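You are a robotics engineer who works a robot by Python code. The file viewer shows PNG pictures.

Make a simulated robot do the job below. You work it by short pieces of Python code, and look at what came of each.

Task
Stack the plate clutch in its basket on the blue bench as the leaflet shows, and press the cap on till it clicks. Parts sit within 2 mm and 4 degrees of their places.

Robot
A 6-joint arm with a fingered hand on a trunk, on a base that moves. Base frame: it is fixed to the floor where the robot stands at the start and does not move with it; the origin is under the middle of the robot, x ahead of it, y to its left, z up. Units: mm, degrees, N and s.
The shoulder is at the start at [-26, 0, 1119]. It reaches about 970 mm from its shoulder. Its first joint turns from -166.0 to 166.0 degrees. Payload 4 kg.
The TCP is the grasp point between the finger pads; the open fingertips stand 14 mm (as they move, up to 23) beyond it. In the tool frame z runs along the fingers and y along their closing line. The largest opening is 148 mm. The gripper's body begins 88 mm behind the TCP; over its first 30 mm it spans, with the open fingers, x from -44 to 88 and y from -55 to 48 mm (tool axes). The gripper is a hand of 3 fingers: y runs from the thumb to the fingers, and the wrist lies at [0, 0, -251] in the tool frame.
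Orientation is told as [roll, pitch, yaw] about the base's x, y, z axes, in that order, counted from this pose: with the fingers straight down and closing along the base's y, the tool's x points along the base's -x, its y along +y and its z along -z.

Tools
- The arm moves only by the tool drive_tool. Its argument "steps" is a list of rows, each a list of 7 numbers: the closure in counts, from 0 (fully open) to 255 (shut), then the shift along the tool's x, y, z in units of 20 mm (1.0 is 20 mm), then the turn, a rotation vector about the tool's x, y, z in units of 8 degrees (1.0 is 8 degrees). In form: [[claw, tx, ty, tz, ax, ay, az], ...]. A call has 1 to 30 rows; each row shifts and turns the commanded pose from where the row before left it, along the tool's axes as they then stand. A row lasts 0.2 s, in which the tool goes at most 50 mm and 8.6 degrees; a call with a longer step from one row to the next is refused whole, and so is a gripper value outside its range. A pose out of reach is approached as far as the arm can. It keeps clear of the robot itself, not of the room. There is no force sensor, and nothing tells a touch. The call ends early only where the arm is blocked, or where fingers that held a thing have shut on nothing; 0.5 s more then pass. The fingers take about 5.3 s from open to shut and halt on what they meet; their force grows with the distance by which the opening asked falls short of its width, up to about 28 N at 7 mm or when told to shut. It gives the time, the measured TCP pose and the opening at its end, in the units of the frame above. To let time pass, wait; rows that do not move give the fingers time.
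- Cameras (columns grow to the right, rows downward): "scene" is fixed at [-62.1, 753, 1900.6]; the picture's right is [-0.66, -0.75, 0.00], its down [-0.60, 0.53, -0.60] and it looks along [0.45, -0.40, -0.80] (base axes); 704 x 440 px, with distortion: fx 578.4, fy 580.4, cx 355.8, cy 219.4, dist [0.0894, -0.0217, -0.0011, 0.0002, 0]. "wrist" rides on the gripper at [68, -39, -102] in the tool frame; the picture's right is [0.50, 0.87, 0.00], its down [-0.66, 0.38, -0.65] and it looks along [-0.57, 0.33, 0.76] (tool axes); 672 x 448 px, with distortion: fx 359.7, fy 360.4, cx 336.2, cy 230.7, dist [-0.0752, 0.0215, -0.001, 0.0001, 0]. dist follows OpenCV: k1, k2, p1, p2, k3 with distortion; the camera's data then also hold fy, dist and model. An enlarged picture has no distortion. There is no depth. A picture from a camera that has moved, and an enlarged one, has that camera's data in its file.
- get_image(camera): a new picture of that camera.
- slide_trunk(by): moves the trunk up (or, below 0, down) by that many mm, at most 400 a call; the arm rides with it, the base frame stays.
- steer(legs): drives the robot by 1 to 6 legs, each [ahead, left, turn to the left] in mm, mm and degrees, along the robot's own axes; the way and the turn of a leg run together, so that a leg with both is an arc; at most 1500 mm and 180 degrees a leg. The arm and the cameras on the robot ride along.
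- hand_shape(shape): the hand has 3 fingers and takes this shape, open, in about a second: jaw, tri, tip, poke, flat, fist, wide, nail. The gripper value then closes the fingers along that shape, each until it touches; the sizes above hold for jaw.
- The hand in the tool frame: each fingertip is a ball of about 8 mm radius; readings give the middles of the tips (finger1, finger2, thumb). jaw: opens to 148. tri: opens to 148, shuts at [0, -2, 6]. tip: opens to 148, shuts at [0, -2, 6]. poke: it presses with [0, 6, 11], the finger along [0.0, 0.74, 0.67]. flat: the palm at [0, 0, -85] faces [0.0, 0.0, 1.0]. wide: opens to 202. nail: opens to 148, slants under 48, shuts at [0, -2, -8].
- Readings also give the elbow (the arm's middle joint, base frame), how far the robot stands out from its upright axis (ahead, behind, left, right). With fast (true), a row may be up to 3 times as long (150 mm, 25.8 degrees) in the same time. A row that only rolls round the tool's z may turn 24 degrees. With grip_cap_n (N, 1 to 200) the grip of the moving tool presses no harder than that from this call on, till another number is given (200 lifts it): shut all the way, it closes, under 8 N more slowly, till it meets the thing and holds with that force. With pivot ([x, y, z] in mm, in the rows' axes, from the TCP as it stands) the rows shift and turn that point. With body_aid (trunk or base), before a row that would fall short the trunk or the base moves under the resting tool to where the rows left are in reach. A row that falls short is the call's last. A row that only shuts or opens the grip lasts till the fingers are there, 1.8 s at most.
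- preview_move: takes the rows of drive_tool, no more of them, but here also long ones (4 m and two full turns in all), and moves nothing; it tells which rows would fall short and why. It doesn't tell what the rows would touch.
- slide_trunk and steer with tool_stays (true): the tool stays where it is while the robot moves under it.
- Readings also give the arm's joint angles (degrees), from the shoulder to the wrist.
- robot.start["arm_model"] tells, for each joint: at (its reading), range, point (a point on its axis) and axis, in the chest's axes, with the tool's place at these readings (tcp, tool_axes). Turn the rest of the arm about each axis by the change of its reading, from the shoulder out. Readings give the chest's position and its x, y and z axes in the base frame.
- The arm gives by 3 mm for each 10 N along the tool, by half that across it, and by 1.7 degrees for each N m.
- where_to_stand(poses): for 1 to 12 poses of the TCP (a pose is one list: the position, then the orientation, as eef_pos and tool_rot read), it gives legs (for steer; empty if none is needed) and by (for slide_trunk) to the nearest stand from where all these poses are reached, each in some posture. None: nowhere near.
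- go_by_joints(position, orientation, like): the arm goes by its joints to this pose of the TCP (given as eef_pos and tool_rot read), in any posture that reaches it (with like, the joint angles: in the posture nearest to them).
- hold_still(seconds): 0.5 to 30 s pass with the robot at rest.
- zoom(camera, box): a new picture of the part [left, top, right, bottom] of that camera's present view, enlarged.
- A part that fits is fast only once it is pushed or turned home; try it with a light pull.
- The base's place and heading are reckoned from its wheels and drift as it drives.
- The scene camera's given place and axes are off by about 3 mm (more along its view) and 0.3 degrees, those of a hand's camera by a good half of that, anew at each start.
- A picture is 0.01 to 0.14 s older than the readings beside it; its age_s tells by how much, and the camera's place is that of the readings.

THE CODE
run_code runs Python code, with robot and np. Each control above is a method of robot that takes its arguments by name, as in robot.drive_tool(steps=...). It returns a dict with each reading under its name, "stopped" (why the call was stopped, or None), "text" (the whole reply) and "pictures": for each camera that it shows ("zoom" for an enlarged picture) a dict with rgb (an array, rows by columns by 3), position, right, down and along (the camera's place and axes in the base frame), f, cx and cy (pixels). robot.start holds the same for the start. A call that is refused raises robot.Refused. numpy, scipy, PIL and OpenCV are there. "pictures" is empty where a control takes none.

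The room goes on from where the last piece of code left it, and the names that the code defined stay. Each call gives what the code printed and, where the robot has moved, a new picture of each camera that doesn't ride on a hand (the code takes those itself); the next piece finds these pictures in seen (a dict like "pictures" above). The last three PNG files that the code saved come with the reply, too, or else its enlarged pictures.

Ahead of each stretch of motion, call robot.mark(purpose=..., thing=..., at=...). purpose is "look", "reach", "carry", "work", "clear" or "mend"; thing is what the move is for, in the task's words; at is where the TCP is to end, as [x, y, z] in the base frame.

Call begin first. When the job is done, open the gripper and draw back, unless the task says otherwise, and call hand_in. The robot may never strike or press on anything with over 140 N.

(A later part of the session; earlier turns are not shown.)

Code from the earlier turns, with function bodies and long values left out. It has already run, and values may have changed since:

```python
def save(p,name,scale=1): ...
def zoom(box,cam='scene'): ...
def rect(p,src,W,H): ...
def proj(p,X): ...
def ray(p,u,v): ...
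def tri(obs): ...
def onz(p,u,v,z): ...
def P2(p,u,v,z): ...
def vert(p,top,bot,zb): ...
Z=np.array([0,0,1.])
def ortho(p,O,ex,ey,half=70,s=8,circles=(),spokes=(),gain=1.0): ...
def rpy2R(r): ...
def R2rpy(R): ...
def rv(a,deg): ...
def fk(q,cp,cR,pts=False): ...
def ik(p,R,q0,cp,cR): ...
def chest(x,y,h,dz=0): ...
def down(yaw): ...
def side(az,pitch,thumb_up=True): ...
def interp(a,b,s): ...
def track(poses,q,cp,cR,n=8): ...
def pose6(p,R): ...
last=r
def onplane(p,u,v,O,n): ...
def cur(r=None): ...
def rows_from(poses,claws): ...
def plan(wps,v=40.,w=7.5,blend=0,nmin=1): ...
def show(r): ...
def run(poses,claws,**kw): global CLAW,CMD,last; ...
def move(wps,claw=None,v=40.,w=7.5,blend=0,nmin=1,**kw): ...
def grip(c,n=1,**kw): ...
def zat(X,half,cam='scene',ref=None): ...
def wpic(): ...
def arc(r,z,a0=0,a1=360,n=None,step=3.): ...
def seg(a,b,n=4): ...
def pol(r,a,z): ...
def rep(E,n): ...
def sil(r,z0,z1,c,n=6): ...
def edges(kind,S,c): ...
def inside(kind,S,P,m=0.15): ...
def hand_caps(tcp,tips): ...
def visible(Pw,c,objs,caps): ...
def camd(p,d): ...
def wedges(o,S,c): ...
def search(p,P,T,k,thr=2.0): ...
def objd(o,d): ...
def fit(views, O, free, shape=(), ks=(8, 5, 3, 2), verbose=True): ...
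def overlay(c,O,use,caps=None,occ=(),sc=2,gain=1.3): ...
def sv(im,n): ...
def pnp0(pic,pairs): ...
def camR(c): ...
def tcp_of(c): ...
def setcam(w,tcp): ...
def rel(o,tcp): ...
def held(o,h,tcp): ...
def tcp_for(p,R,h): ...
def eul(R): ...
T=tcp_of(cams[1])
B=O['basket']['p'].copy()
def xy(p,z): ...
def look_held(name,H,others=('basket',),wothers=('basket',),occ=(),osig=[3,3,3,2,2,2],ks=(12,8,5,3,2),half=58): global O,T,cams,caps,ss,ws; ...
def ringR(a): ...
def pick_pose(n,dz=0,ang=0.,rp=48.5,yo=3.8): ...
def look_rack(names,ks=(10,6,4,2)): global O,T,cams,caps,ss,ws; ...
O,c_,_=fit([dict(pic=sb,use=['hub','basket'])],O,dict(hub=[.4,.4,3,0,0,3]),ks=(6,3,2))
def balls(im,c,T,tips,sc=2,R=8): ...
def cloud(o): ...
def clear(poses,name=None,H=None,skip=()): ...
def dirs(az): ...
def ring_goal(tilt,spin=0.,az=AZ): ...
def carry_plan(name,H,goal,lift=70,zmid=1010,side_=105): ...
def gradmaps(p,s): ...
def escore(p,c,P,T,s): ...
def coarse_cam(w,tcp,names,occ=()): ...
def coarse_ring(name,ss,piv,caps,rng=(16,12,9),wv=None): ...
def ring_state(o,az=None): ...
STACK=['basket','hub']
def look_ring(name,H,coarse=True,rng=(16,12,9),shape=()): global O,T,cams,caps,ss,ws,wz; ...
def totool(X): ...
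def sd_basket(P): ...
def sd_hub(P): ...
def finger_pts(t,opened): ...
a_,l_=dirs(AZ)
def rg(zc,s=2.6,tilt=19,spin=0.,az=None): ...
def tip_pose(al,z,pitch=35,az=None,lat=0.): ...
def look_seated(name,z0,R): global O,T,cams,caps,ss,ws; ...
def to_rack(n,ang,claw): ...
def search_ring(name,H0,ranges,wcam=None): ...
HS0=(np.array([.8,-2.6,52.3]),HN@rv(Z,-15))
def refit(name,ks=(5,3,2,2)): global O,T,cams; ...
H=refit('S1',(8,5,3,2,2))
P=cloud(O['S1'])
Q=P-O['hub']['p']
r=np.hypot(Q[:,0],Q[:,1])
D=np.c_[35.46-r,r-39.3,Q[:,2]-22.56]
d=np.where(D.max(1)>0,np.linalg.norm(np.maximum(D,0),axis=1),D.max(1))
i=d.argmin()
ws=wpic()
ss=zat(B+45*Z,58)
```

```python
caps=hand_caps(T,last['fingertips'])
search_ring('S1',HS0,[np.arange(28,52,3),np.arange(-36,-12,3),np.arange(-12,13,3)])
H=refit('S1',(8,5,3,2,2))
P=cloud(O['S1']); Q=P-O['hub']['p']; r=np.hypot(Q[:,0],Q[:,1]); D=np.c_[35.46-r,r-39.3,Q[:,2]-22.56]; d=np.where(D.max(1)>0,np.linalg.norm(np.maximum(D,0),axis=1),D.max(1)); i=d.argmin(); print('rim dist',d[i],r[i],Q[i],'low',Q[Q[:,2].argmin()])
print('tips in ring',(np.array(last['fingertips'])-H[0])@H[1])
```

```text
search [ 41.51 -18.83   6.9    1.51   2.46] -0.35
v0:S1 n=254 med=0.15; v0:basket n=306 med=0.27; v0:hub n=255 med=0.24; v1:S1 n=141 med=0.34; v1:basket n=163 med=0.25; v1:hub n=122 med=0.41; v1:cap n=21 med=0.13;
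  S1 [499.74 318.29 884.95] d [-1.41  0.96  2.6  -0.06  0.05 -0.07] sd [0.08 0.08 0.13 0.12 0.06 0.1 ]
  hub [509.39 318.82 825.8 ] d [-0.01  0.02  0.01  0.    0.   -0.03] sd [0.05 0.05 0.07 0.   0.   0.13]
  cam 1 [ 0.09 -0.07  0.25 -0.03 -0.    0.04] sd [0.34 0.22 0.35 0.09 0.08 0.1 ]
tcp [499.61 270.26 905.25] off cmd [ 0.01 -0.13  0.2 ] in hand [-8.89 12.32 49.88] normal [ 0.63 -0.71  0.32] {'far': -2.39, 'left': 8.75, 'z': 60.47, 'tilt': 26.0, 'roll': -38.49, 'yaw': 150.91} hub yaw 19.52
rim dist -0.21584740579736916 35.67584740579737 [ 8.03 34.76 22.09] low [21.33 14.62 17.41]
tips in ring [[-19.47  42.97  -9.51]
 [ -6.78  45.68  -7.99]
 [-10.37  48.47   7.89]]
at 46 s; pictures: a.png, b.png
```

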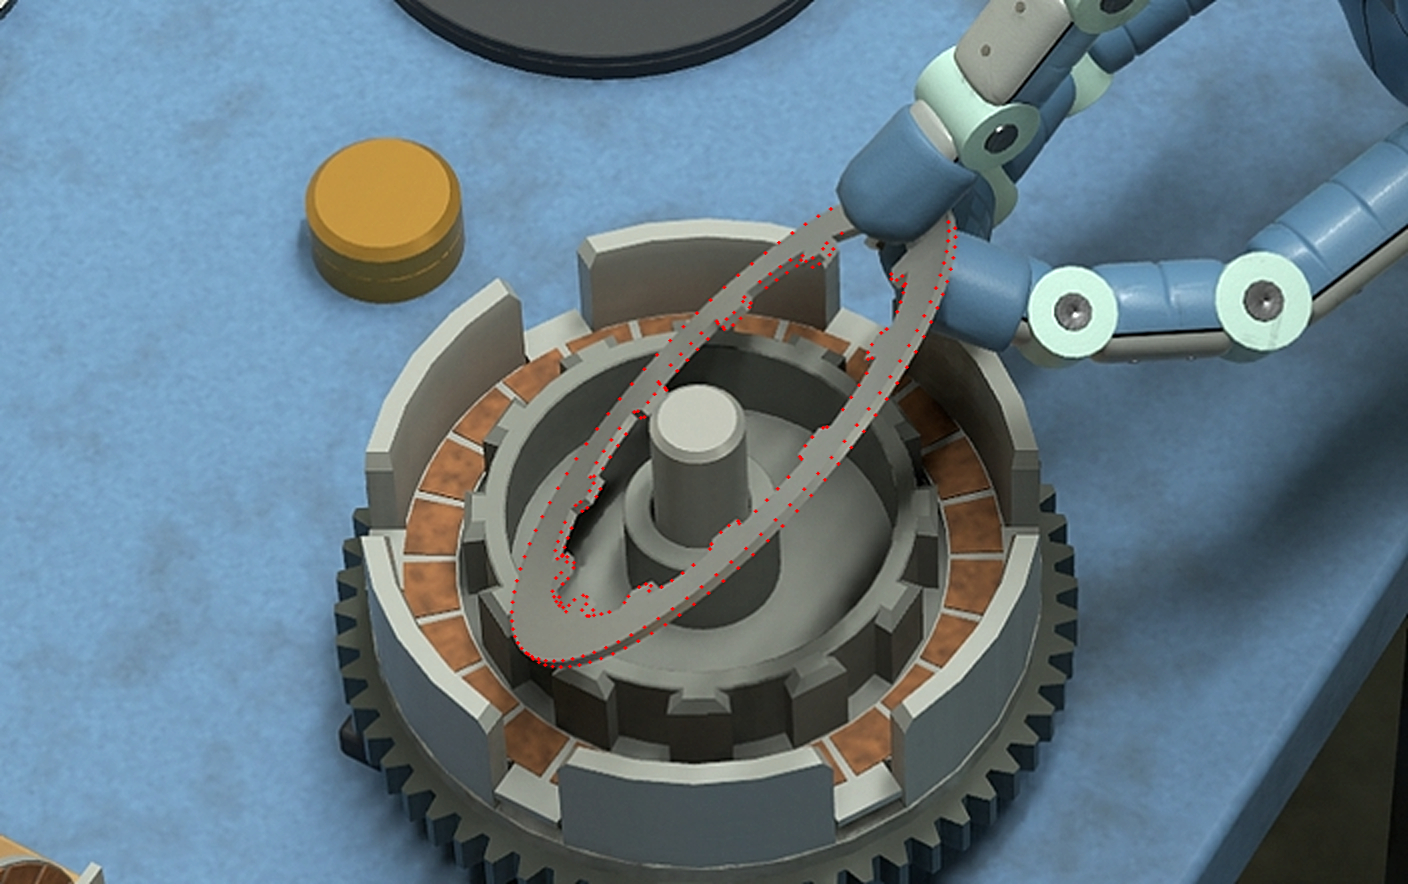

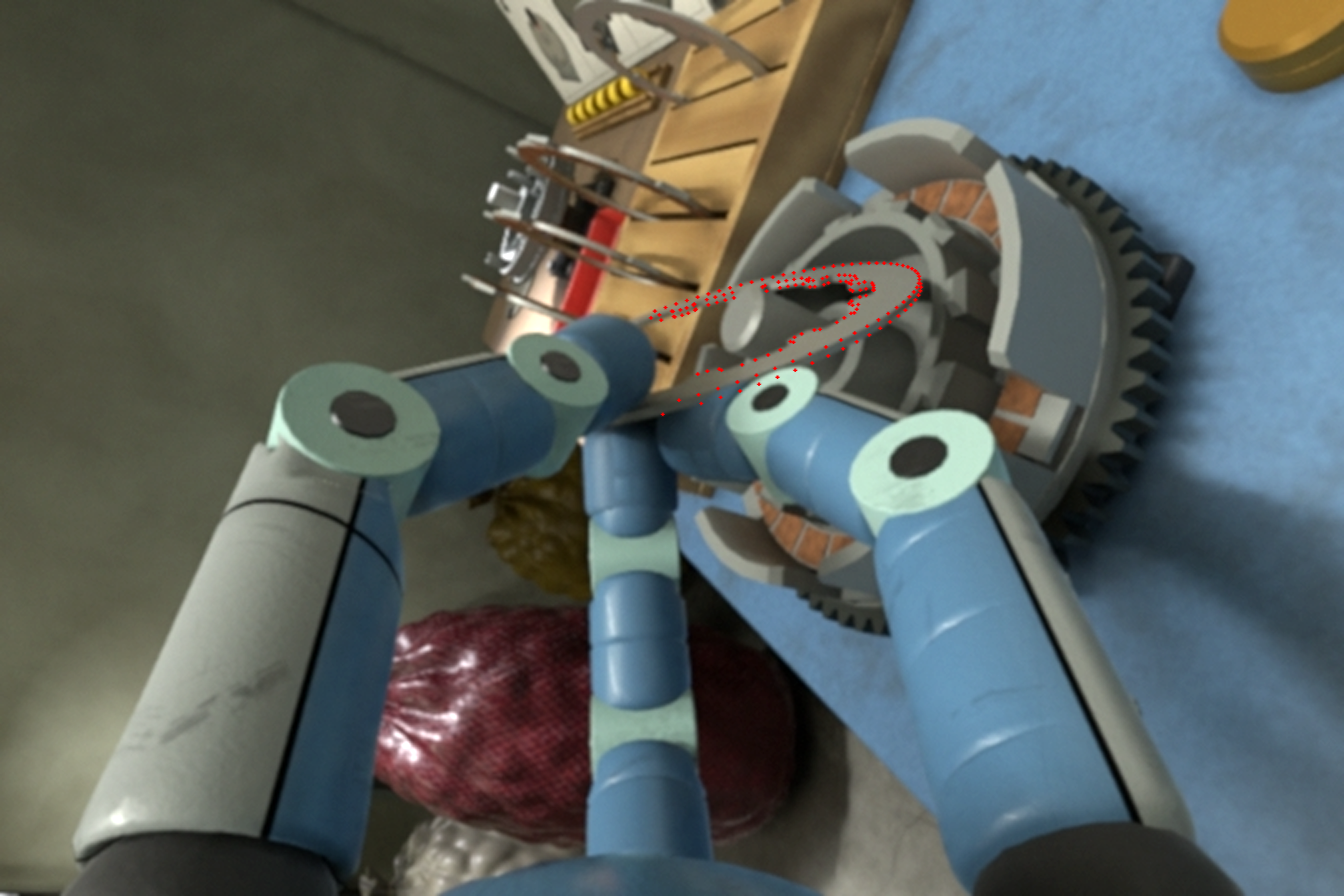

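```python
CMD=T
grip(255,grip_cap_n=12)
ws=wpic(); ss=zat(B+45*Z,58); caps=hand_caps(T,last['fingertips'])
search_ring('S1',HS0,[np.arange(28,58,3),np.arange(-27,-3,3),np.arange(-6,13,3)])
H=refit('S1',(8,5,3,2,2)); CMD=T
print('tips in ring',(np.array(last['fingertips'])-H[0])@H[1])
HC=xy(O['hub']['p'],B[2]); AZS=eul(O['hub']['R'])[2]+60
def sg(zc,s,tilt): return tcp_for(HC+zc*Z+s*dirs(AZS)[0],ring_goal(tilt,-15,AZS),H)
def finger_pts(t,opn=0):
    out=[]
    for tip,ang in zip(last['fingertips'],(30,150,-90)):
        e=np.array(pol(1,ang,0)); n=np.cross(Z,e); tip=np.array(tip)+e*opn; r=tip@e; la=tip@n
        j2=e*(19+.8*r)+n*la*.8-12*Z; j1=e*(37+.65*r)+n*la*.5-39*Z
        for s in np.linspace(0,1,8): out+=[tip+(j2-tip)*s,j2+(j1-j2)*s]
    return np.array(out)@t[1].T+t[0]
for tilt in (22,24,26,28):
  for zc in (34,36,38):
    row=[]
    for s in (2,3,4,5,6):
        o=dict(O['S1'],p=HC+zc*Z+s*dirs(AZS)[0],R=ring_goal(tilt,-15,AZS)); P=cloud(o); row.append(f"s{s}: {sd_basket(P).min():.1f}/{sd_hub(P).min():.1f}")
    t=sg(zc,4,tilt)
    print(tilt,zc,row,'low',(P[:,2].min()-B[2]).round(1),'tcp z',(t[0][2]-B[2]).round(1),'fing',(sd_basket(finger_pts(t,0)).min()-9.5).round(1),(sd_basket(finger_pts(t,4)).min()-9.5).round(1))
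print(t[1])
```

```text
t 46.6 pos [497.5 271.4 909.4] rot [-80.7, 0.0, 169.6] err [-2.11  1.14  4.15] [0.09 0.09 0.37] open 3.4 tips [[0.7, 4.9, 4.1], [-10.2, 1.6, 5.1], [0.2, -7.7, 4.7]] q [19.7, 48.9, 0.0, 123.2, 81.0, 83.4, 0.1] stopped None
search [ 18.94 -14.54   1.77   1.33   1.09] -0.49
v0:S1 n=282 med=0.17; v0:basket n=284 med=0.27; v0:hub n=230 med=0.24; v1:S1 n=162 med=0.34; v1:basket n=159 med=0.24; v1:hub n=97 med=0.41; v1:cap n=22 med=0.17;
  S1 [504.95 318.39 888.02] d [-0.73  0.47  1.12 -0.05  0.04 -0.16] sd [0.07 0.06 0.11 0.09 0.06 0.08]
  hub [509.36 318.82 825.81] d [-0.03  0.    0.01  0.    0.   -0.02] sd [0.05 0.05 0.07 0.   0.   0.14]
  cam 1 [ 0.07  0.06  0.21 -0.09 -0.01  0.05] sd [0.33 0.22 0.29 0.09 0.07 0.1 ]
tcp [499.59 270.18 905.28] off cmd [-0.02 -0.08  0.03] in hand [-3.74  9.06 50.54] normal [ 0.31 -0.92  0.25] {'far': -1.28, 'left': 3.66, 'z': 63.54, 'tilt': 23.55, 'roll': -17.99, 'yaw': 153.18} hub yaw 19.5
tips in ring [[-16.2   43.47  -6.38]
 [ -5.    45.76  -6.54]
 [-12.52  47.05   5.15]]
22 34 ['s2: 2.2/-0.4', 's3: 1.8/0.6', 's4: 1.4/1.2', 's5: 0.8/0.8', 's6: 0.1/1.0'] low 13.0 tcp z 50.3 fing -4.4 -6.4
22 36 ['s2: 2.3/-0.4', 's3: 1.8/0.6', 's4: 1.4/1.6', 's5: 0.8/1.7', 's6: 0.1/1.7'] low 15.0 tcp z 52.3 fing -2.4 -4.5
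22 38 ['s2: 2.4/-0.4', 's3: 1.9/0.6', 's4: 1.4/1.6', 's5: 0.8/2.0', 's6: 0.1/2.0'] low 17.0 tcp z 54.3 fing -0.4 -2.6
24 34 ['s2: 2.2/-1.0', 's3: 1.9/-0.0', 's4: 1.5/1.0', 's5: 1.0/0.7', 's6: 0.4/0.6'] low 11.2 tcp z 52.0 fing -2.2 -4.3
24 36 ['s2: 2.3/-1.0', 's3: 1.9/-0.0', 's4: 1.5/1.0', 's5: 1.0/1.1', 's6: 0.4/0.8'] low 13.2 tcp z 54.0 fing -0.2 -2.4
24 38 ['s2: 2.5/-1.0', 's3: 2.0/-0.0', 's4: 1.5/1.0', 's5: 1.0/2.0', 's6: 0.4/2.0'] low 15.2 tcp z 56.0 fing 1.7 -0.4
26 34 ['s2: 2.3/-1.6', 's3: 2.0/-0.7', 's4: 1.6/0.3', 's5: 1.2/0.9', 's6: 0.7/0.8'] low 9.5 tcp z 53.7 fing 0.1 -2.1
26 36 ['s2: 2.4/-1.6', 's3: 2.0/-0.7', 's4: 1.6/0.3', 's5: 1.2/1.3', 's6: 0.7/0.8'] low 11.5 tcp z 55.7 fing 2.0 -0.2
26 38 ['s2: 2.5/-1.6', 's3: 2.1/-0.7', 's4: 1.6/0.3', 's5: 1.2/1.3', 's6: 0.7/1.7'] low 13.5 tcp z 57.7 fing 3.8 1.8
28 34 ['s2: 2.3/-2.3', 's3: 2.0/-1.4', 's4: 1.7/-0.4', 's5: 1.3/0.6', 's6: 0.9/0.6'] low 7.9 tcp z 55.3 fing 2.3 0.0
28 36 ['s2: 2.4/-2.3', 's3: 2.1/-1.4', 's4: 1.7/-0.4', 's5: 1.3/0.6', 's6: 0.9/0.6'] low 9.9 tcp z 57.3 fing 4.1 2.0
28 38 ['s2: 2.6/-2.3', 's3: 2.2/-1.4', 's4: 1.8/-0.4', 's5: 1.3/0.6', 's6: 0.9/1.1'] low 11.9 tcp z 59.3 fing 6.0 4.0
[[ 0.95  0.27  0.15]
 [-0.07 -0.27  0.96]
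 [ 0.3  -0.92 -0.23]]
at 47 s; pictures: scene, a.png, b.png
```

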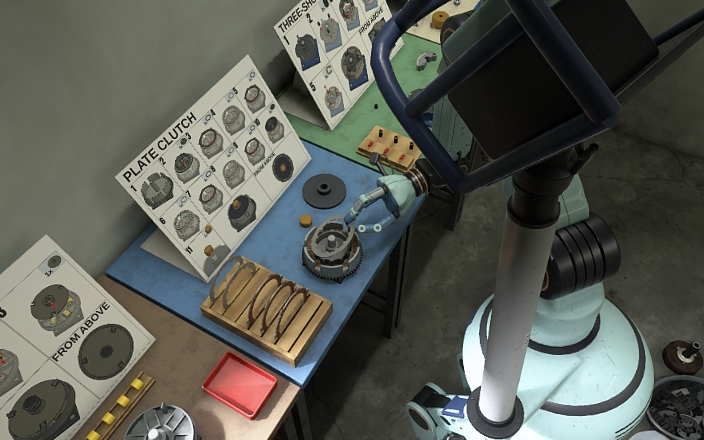

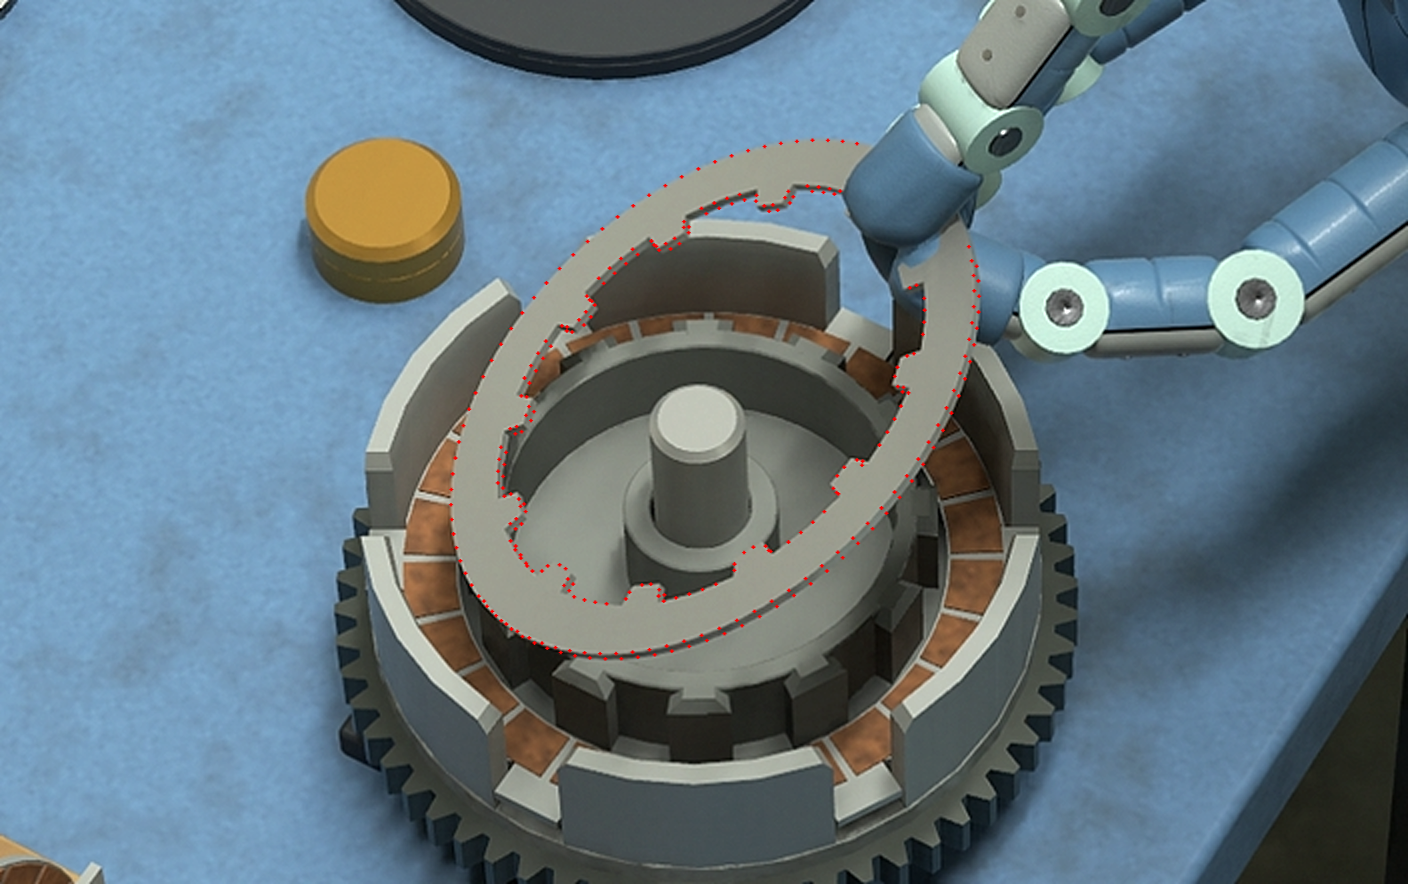

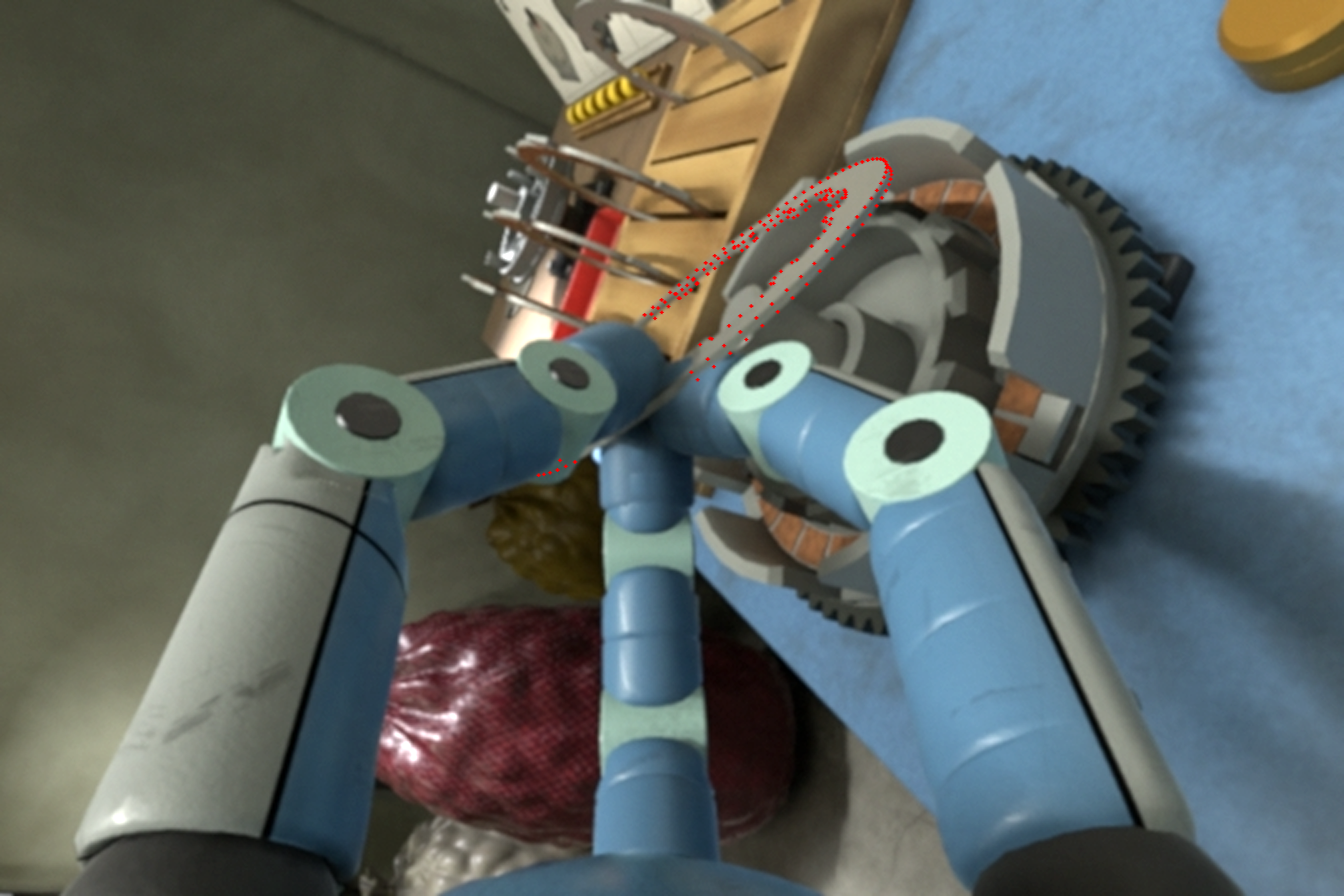

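```python
robot.mark(purpose='carry',thing='steel plate',at=[float(x) for x in sg(36,4.2,24)[0].round()])
move([sg(53,4.2,24)],v=8,w=7)
H=look_ring('S1',H,rng=(6,15,3)); CMD=T
print('tips in ring',(np.array(last['fingertips'])-H[0])@H[1])
```

```text
t 47.9 pos [501.7 276.7 900.8] rot [-80.2, 17.7, 174.7] err [-1.92  1.54  5.3 ] [0.23 0.16 0.28] open 3.4 tips [[0.7, 4.9, 4.1], [-10.2, 1.6, 5.1], [0.2, -7.7, 4.7]] q [18.7, 50.6, 0.0, 120.4, 79.8, 83.5, -17.0] stopped None
coarse cam [0. 0. 0.] 0.31
coarse ring [-0.13 -0.15  0.69  0.38 -0.34] -0.7
v0:S1 n=298 med=0.27; v0:basket n=268 med=0.30; v0:hub n=221 med=0.26; v1:S1 n=163 med=0.31; v1:basket n=120 med=0.26; v1:hub n=92 med=0.40; v1:cap n=50 med=0.30;
  S1 [509.61 322.55 877.59] d [ 0.08 -0.08 -0.22 -0.16 -0.04 -0.01] sd [0.06 0.06 0.11 0.12 0.09 0.08]
  hub [509.33 318.89 825.8 ] d [-0.03  0.07 -0.01  0.    0.   -0.03] sd [0.06 0.06 0.08 0.   0.   0.13]
  cam 1 [-0.18 -0.54 -0.    0.08 -0.19 -0.07] sd [0.41 0.28 0.34 0.11 0.09 0.11]
tcp [503.81 274.77 895.51] off cmd [ 0.18 -0.39  0.01] in hand [-4.51  8.83 50.38] [-15.08  15.69  15.1 ] {'far': 3.7, 'left': -0.1, 'z': 53.11, 'tilt': 23.99, 'roll': 0.23, 'yaw': 155.13} hub yaw 19.47
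tips in ring [[-16.36  43.32  -6.39]
 [ -5.13  45.45  -6.57]
 [-12.6   46.88   5.13]]
at 48 s; pictures: scene, a.png, b.png
```

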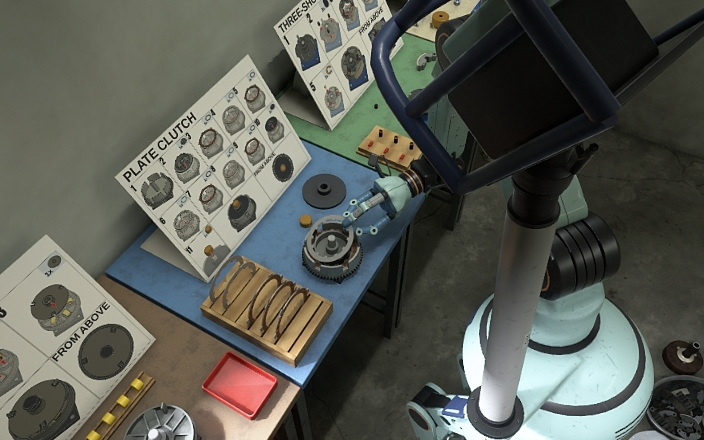

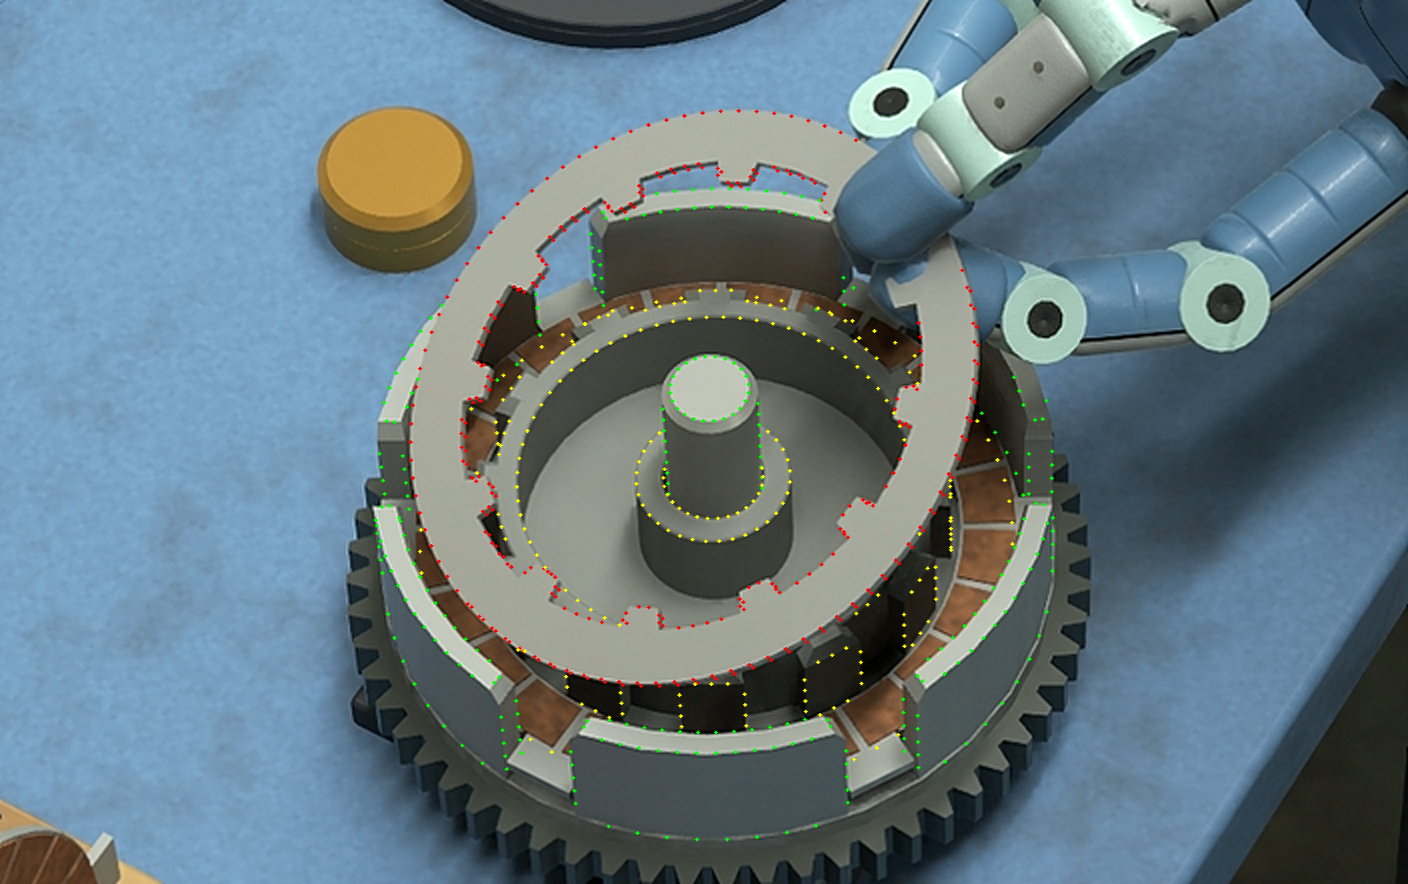

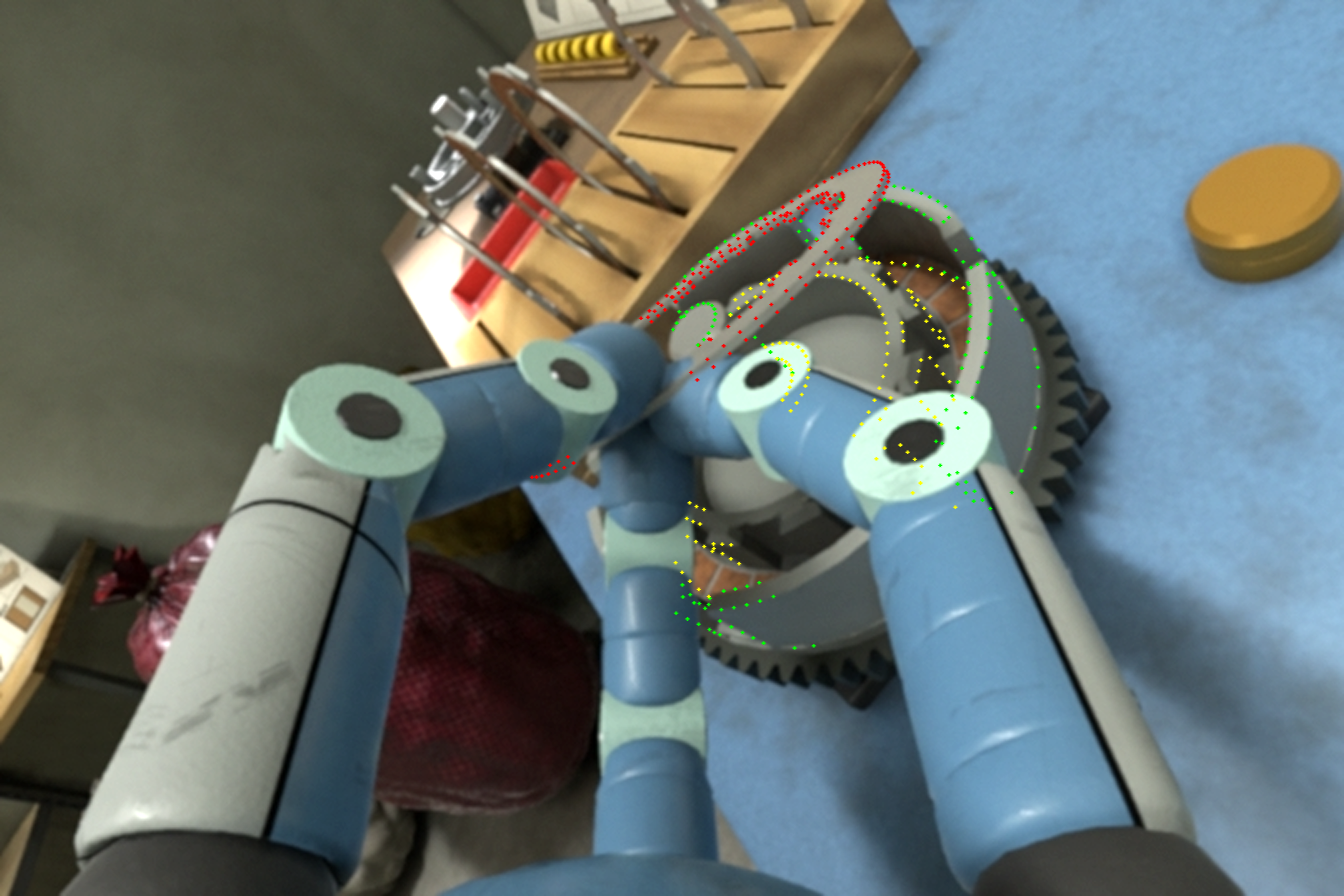

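```python
move([sg(37,4.4,25)],v=8,w=3)
H=look_ring('S1',H,coarse=False); CMD=T
st=ring_state(O['S1'])
if abs(st['far']-4.3)<1.5 and abs(st['left']+.5)<1.3 and st['z']<38.5:
    grip(236)
    robot.mark(purpose='clear',thing='steel plate',at=[float(x) for x in (CMD[0]-28*a_).round()])
    move([(CMD[0]-28*a_,CMD[1])],v=7)
    s_=zat(B+20*Z,58); save(s_,'b.png',2); w_=wpic(); save(w_,'c.png',2)
```

```text
t 49.0 pos [500.6 277.8 885. ] rot [-79.3, 18.0, 174.6] err [-3.25  2.03  4.74] [0.32 0.26 0.54] open 3.4 tips [[0.7, 4.9, 4.1], [-10.2, 1.6, 5.1], [0.2, -7.7, 4.7]] q [18.4, 52.4, 0.0, 120.0, 80.8, 82.3, -18.7] stopped None
coarse cam [-0.64  1.43 -1.24] 0.31
v0:S1 n=280 med=0.25; v0:basket n=243 med=0.29; v0:hub n=200 med=0.23; v1:S1 n=122 med=0.32; v1:basket n=153 med=0.25; v1:hub n=87 med=0.37; v1:cap n=54 med=0.28;
  S1 [509.62 323.52 861.05] d [ 0.1  -1.06  0.8   0.14 -0.08  0.13] sd [0.07 0.06 0.11 0.12 0.1  0.09]
  hub [509.43 318.75 825.84] d [ 0.1  -0.13  0.04  0.    0.   -0.01] sd [0.06 0.05 0.07 0.   0.   0.18]
  cam 1 [-0.03 -1.5   0.32  0.27  0.02  0.02] sd [0.38 0.22 0.31 0.1  0.08 0.11]
tcp [503.11 276.04 879.82] off cmd [-0.74  0.27 -0.44] in hand [-4.37  9.1  50.47] [-15.2   15.6   14.93] {'far': 4.66, 'left': 0.08, 'z': 36.56, 'tilt': 24.84, 'roll': 0.4, 'yaw': 154.61} hub yaw 19.45
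t 50.1 pos [500.7 277.8 885.4] rot [-79.3, 18.0, 174.6] err [-2.41  1.76  5.58] [0.05 0.24 0.52] open 9.5 tips [[4.3, 7.3, 3.7], [-10.7, 2.5, 4.8], [-0.4, -11.8, 5.1]] q [18.4, 52.3, 0.0, 120.1, 80.8, 82.3, -18.6] stopped None
t 51.7 pos [495.5 250.9 886.6] rot [-79.2, 18.0, 174.5] err [-2.16  2.33  6.78] [-0.05  0.25  0.38] open 10.1 tips [[9.2, 6.9, 6.2], [-10.8, 6.4, 6.3], [-0.3, -12.9, 5.5]] q [22.4, 52.5, 0.0, 119.3, 76.8, 83.0, -18.2] stopped None
at 52 s; pictures: scene, a.png, b.png, c.png
```

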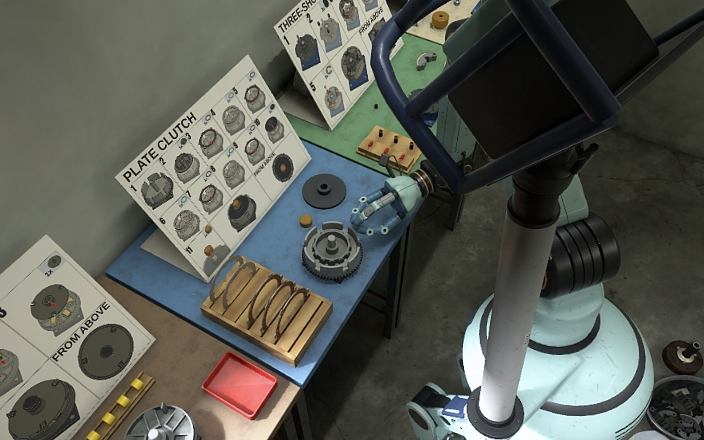

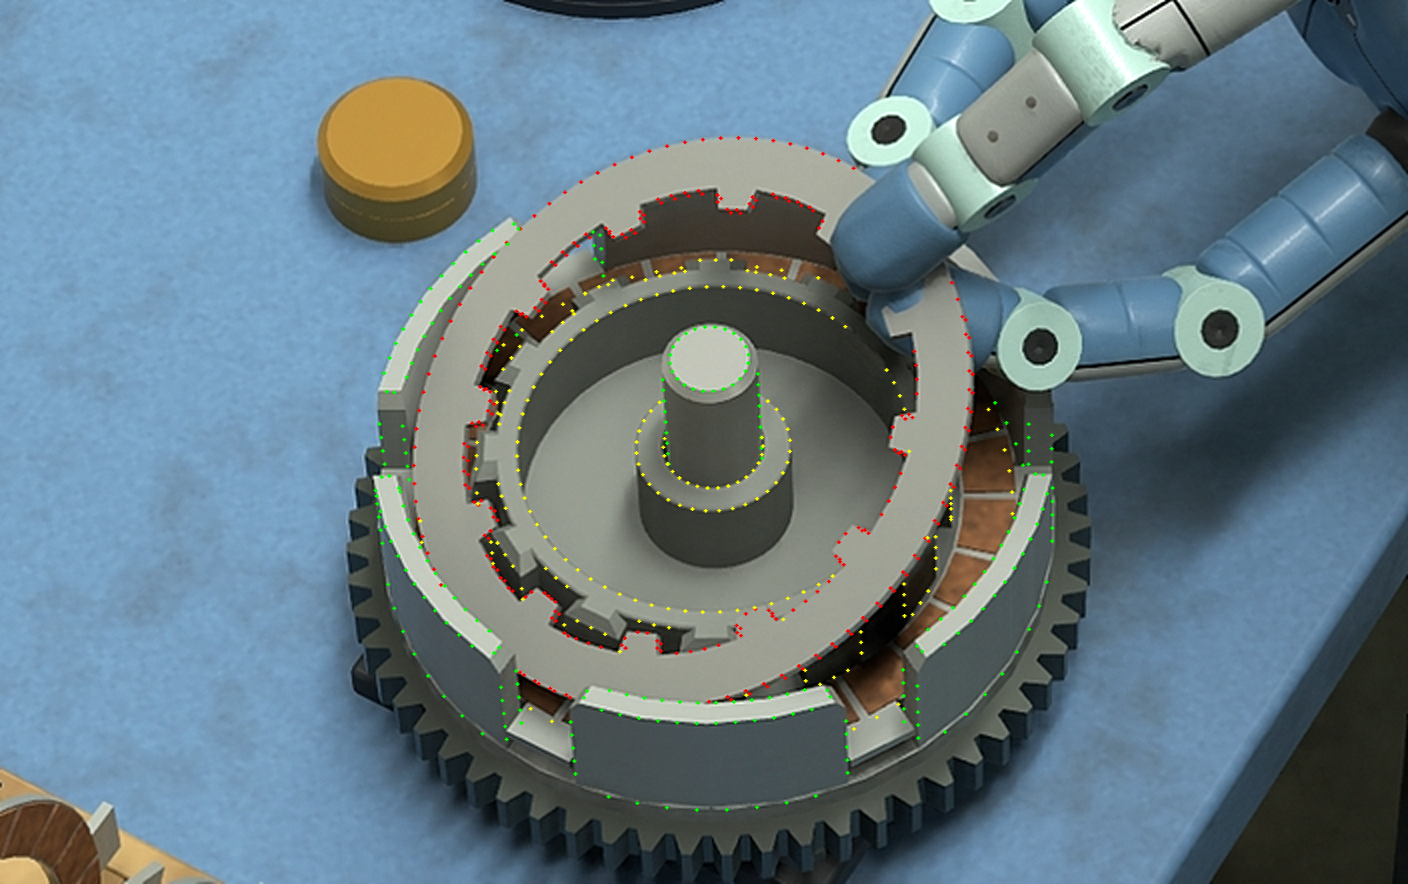

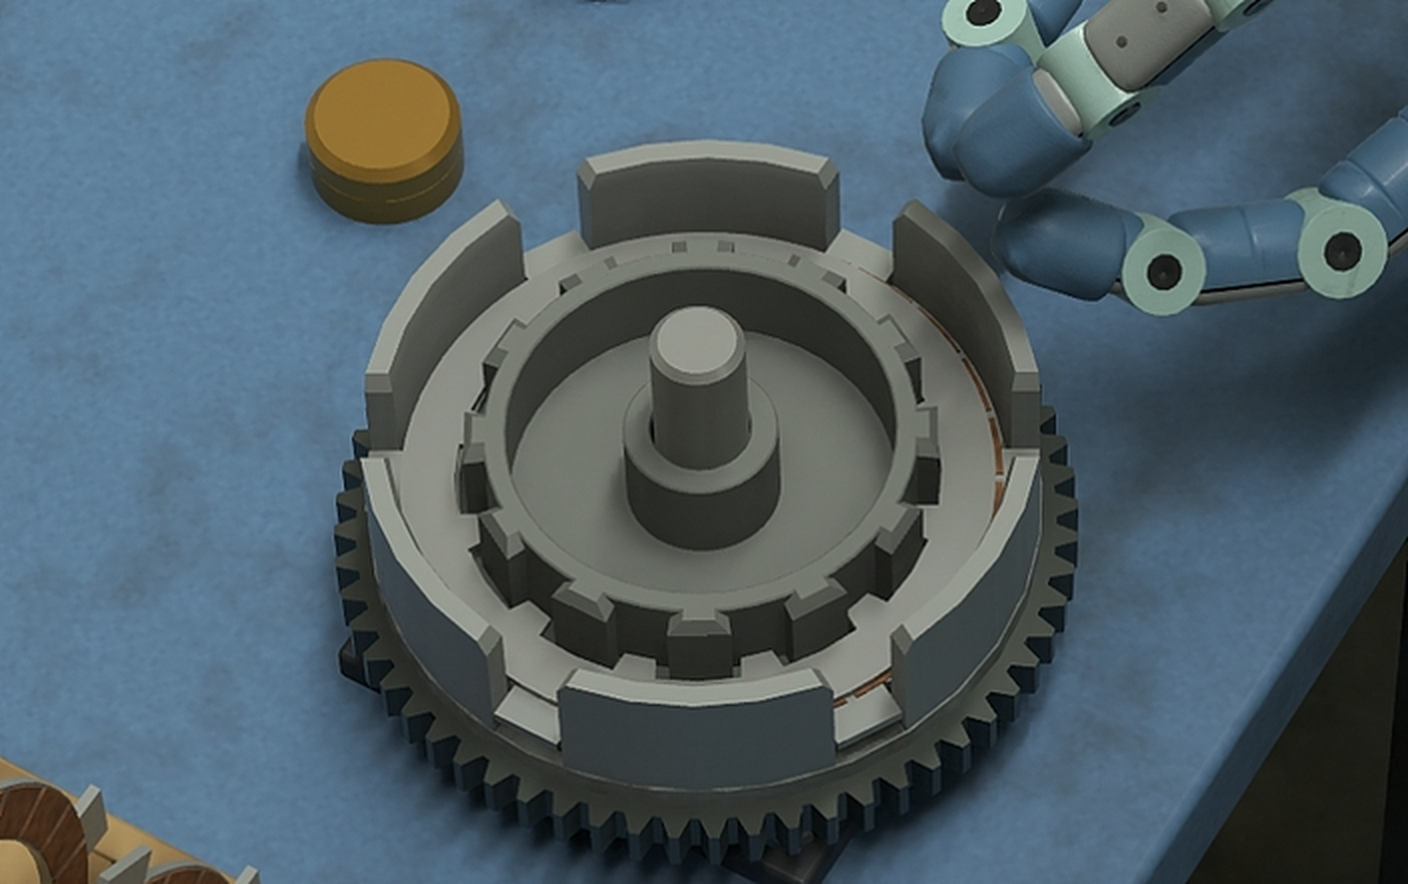

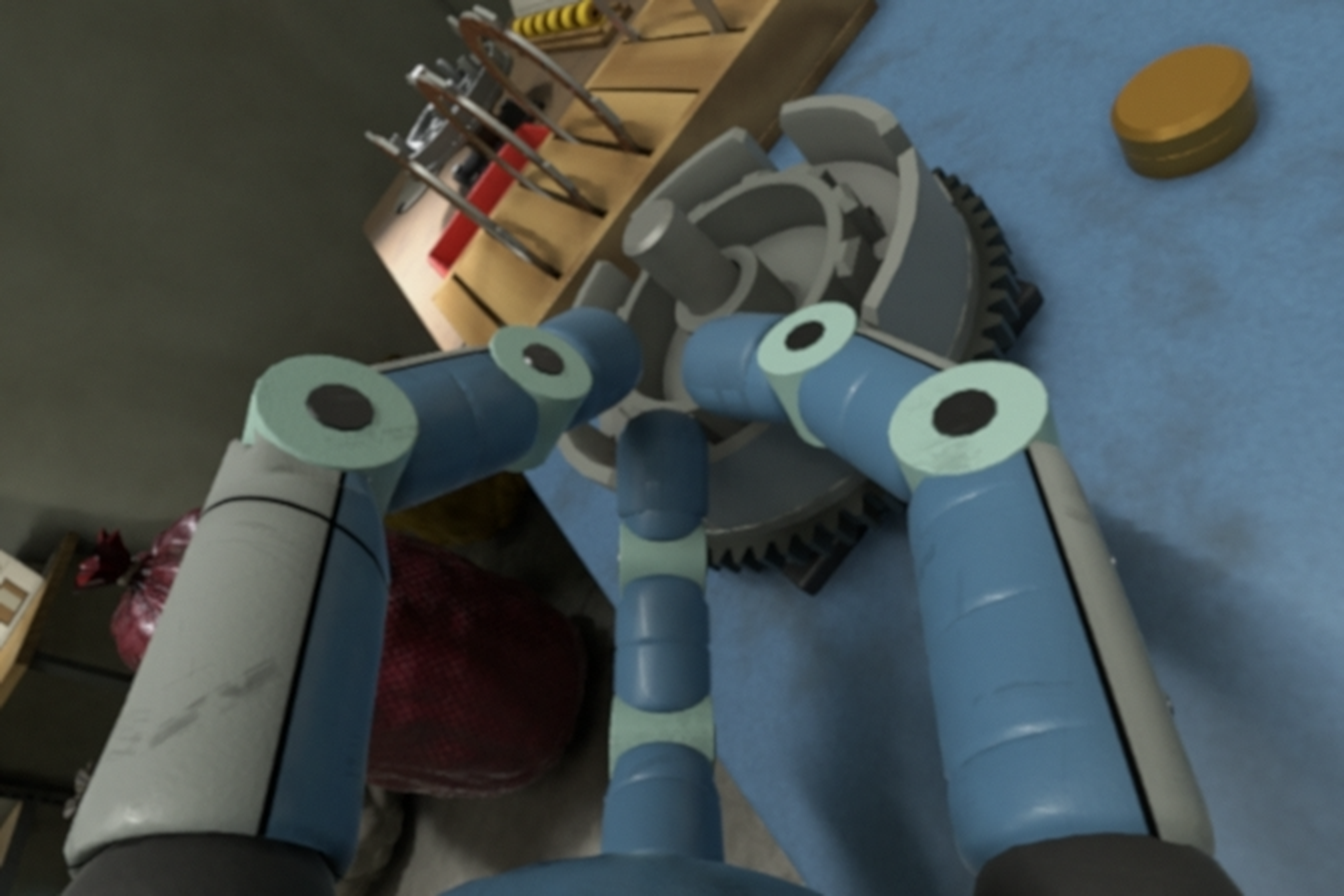

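```python
look_seated('S1',8.8,ring_goal(0,-15,AZS)); STACK.append('S1'); CMD=T
st=ring_state(O['S1']); assert st['z']<10 and abs(st['tilt'])<1
def to_rack(n,ang,claw):
    pp_=pick_pose(n,0,ang,rp=78.5); robot.mark(purpose='reach',thing='steel plate' if n[0]=='S' else 'friction plate',at=[float(x) for x in pick_pose(n,0,ang)[0].round()])
    m1=interp(CMD,pp_,.15); m2=interp(CMD,pp_,.55); m3=interp(CMD,pp_,.93)
    poses=plan([(xy(CMD[0],925),m1[1]),(xy(m2[0],972),m2[1]),(xy(pp_[0],962),m3[1]),pp_],w=8.4,blend=1.); clear(poses)
    run(poses,[claw]*(len(poses)-1))
to_rack('F2',0,220)
look_rack(['F2','F3','F4','S2'])
```

```text
coarse cam [-0.08 -1.2   1.88] 0.47
v0:S1 n=161 med=0.21; v0:basket n=318 med=0.30; v0:hub n=261 med=0.21; v1:S1 n=24 med=0.18; v1:basket n=171 med=0.28; v1:hub n=113 med=0.43;
  S1 [509.7  319.69 833.23] d [ 0.91  0.76 -0.05 -0.22 -0.48  0.54] sd [0.14 0.11 0.24 0.17 0.15 0.13]
  hub [509.35 318.84 825.86] d [-0.08  0.09  0.02  0.    0.    0.03] sd [0.06 0.05 0.09 0.   0.   0.13]
  cam 1 [ 0.05  0.79 -0.55 -0.02  0.01  0.07] sd [0.63 0.28 0.51 0.14 0.15 0.18]
off cmd [-0.15 -0.49  1.3 ] {'far': 0.92, 'left': -0.74, 'z': 8.75, 'tilt': 0.12, 'roll': 0.52, 'yaw': 155.04} hub yaw 19.48
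17 999/9basket 999/18basket 999/32basket 999/42basket 999/48basket 999/49basket 999/54basket 999/59basket 999/68basket 999/67F2 999/54F2 999/42F2 999/34F2 999/29F2 999/26F2 999/19F2 999/14F2
t 55.6 pos [432.6 493.1 948.7] rot [0.0, 0.0, -71.0] err [-1.89  2.37  5.07] [-0.   -0.    0.25] open 20.3 tips [[16.1, 9.1, 6.4], [-15.8, 8.7, 6.3], [-0.4, -17.9, 5.6]] q [-46.4, 22.4, 0.0, 110.4, -8.5, 42.0, 33.6] stopped None
v0:F2 n=91 med=0.55; v0:F3 n=72 med=0.48; v0:F4 n=72 med=0.35; v0:S2 n=18 med=0.13; v0:rack n=56 med=0.13; v1:F2 n=106 med=0.35; v1:F3 n=120 med=0.56; v1:F4 n=142 med=0.36; v1:S2 n=59 med=0.29; v1:rack n=80 med=0.24;
  F2 [431.14 489.24 858.52] d [ 0.25 -0.27 -0.61  0.17  0.23  0.04] sd [0.36 0.19 0.83 0.36 0.24 0.14]
  F3 [460.41 499.8  861.25] d [-0.58  0.45  0.6   0.17  0.31  0.17] sd [0.37 0.18 0.81 0.28 0.26 0.11]
  F4 [491.83 509.93 859.52] d [ 0.18  0.17 -0.76  0.21  0.45  0.27] sd [0.32 0.16 0.63 0.24 0.25 0.15]
  S2 [552.12 530.72 857.66] d [-0.52  0.14  0.28  0.1   0.41  0.09] sd [0.48 0.2  0.85 0.39 0.41 0.34]
  rack [490.68 509.82 836.33] d [-0.88 -0.27 -0.26  0.    0.    0.  ] sd [0.22 0.14 0.52 0.   0.   0.  ]
  cam 1 [0.54 2.   2.92 0.2  0.13 0.01] sd [0.49 0.6  0.57 0.17 0.12 0.07]
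tcp [434.81 493.1  946.24] [ -0.05   0.23 -71.24] ring in tool [-2.83 -4.63 87.71]
at 56 s; pictures: scene, c.png, a.png, b.png
```

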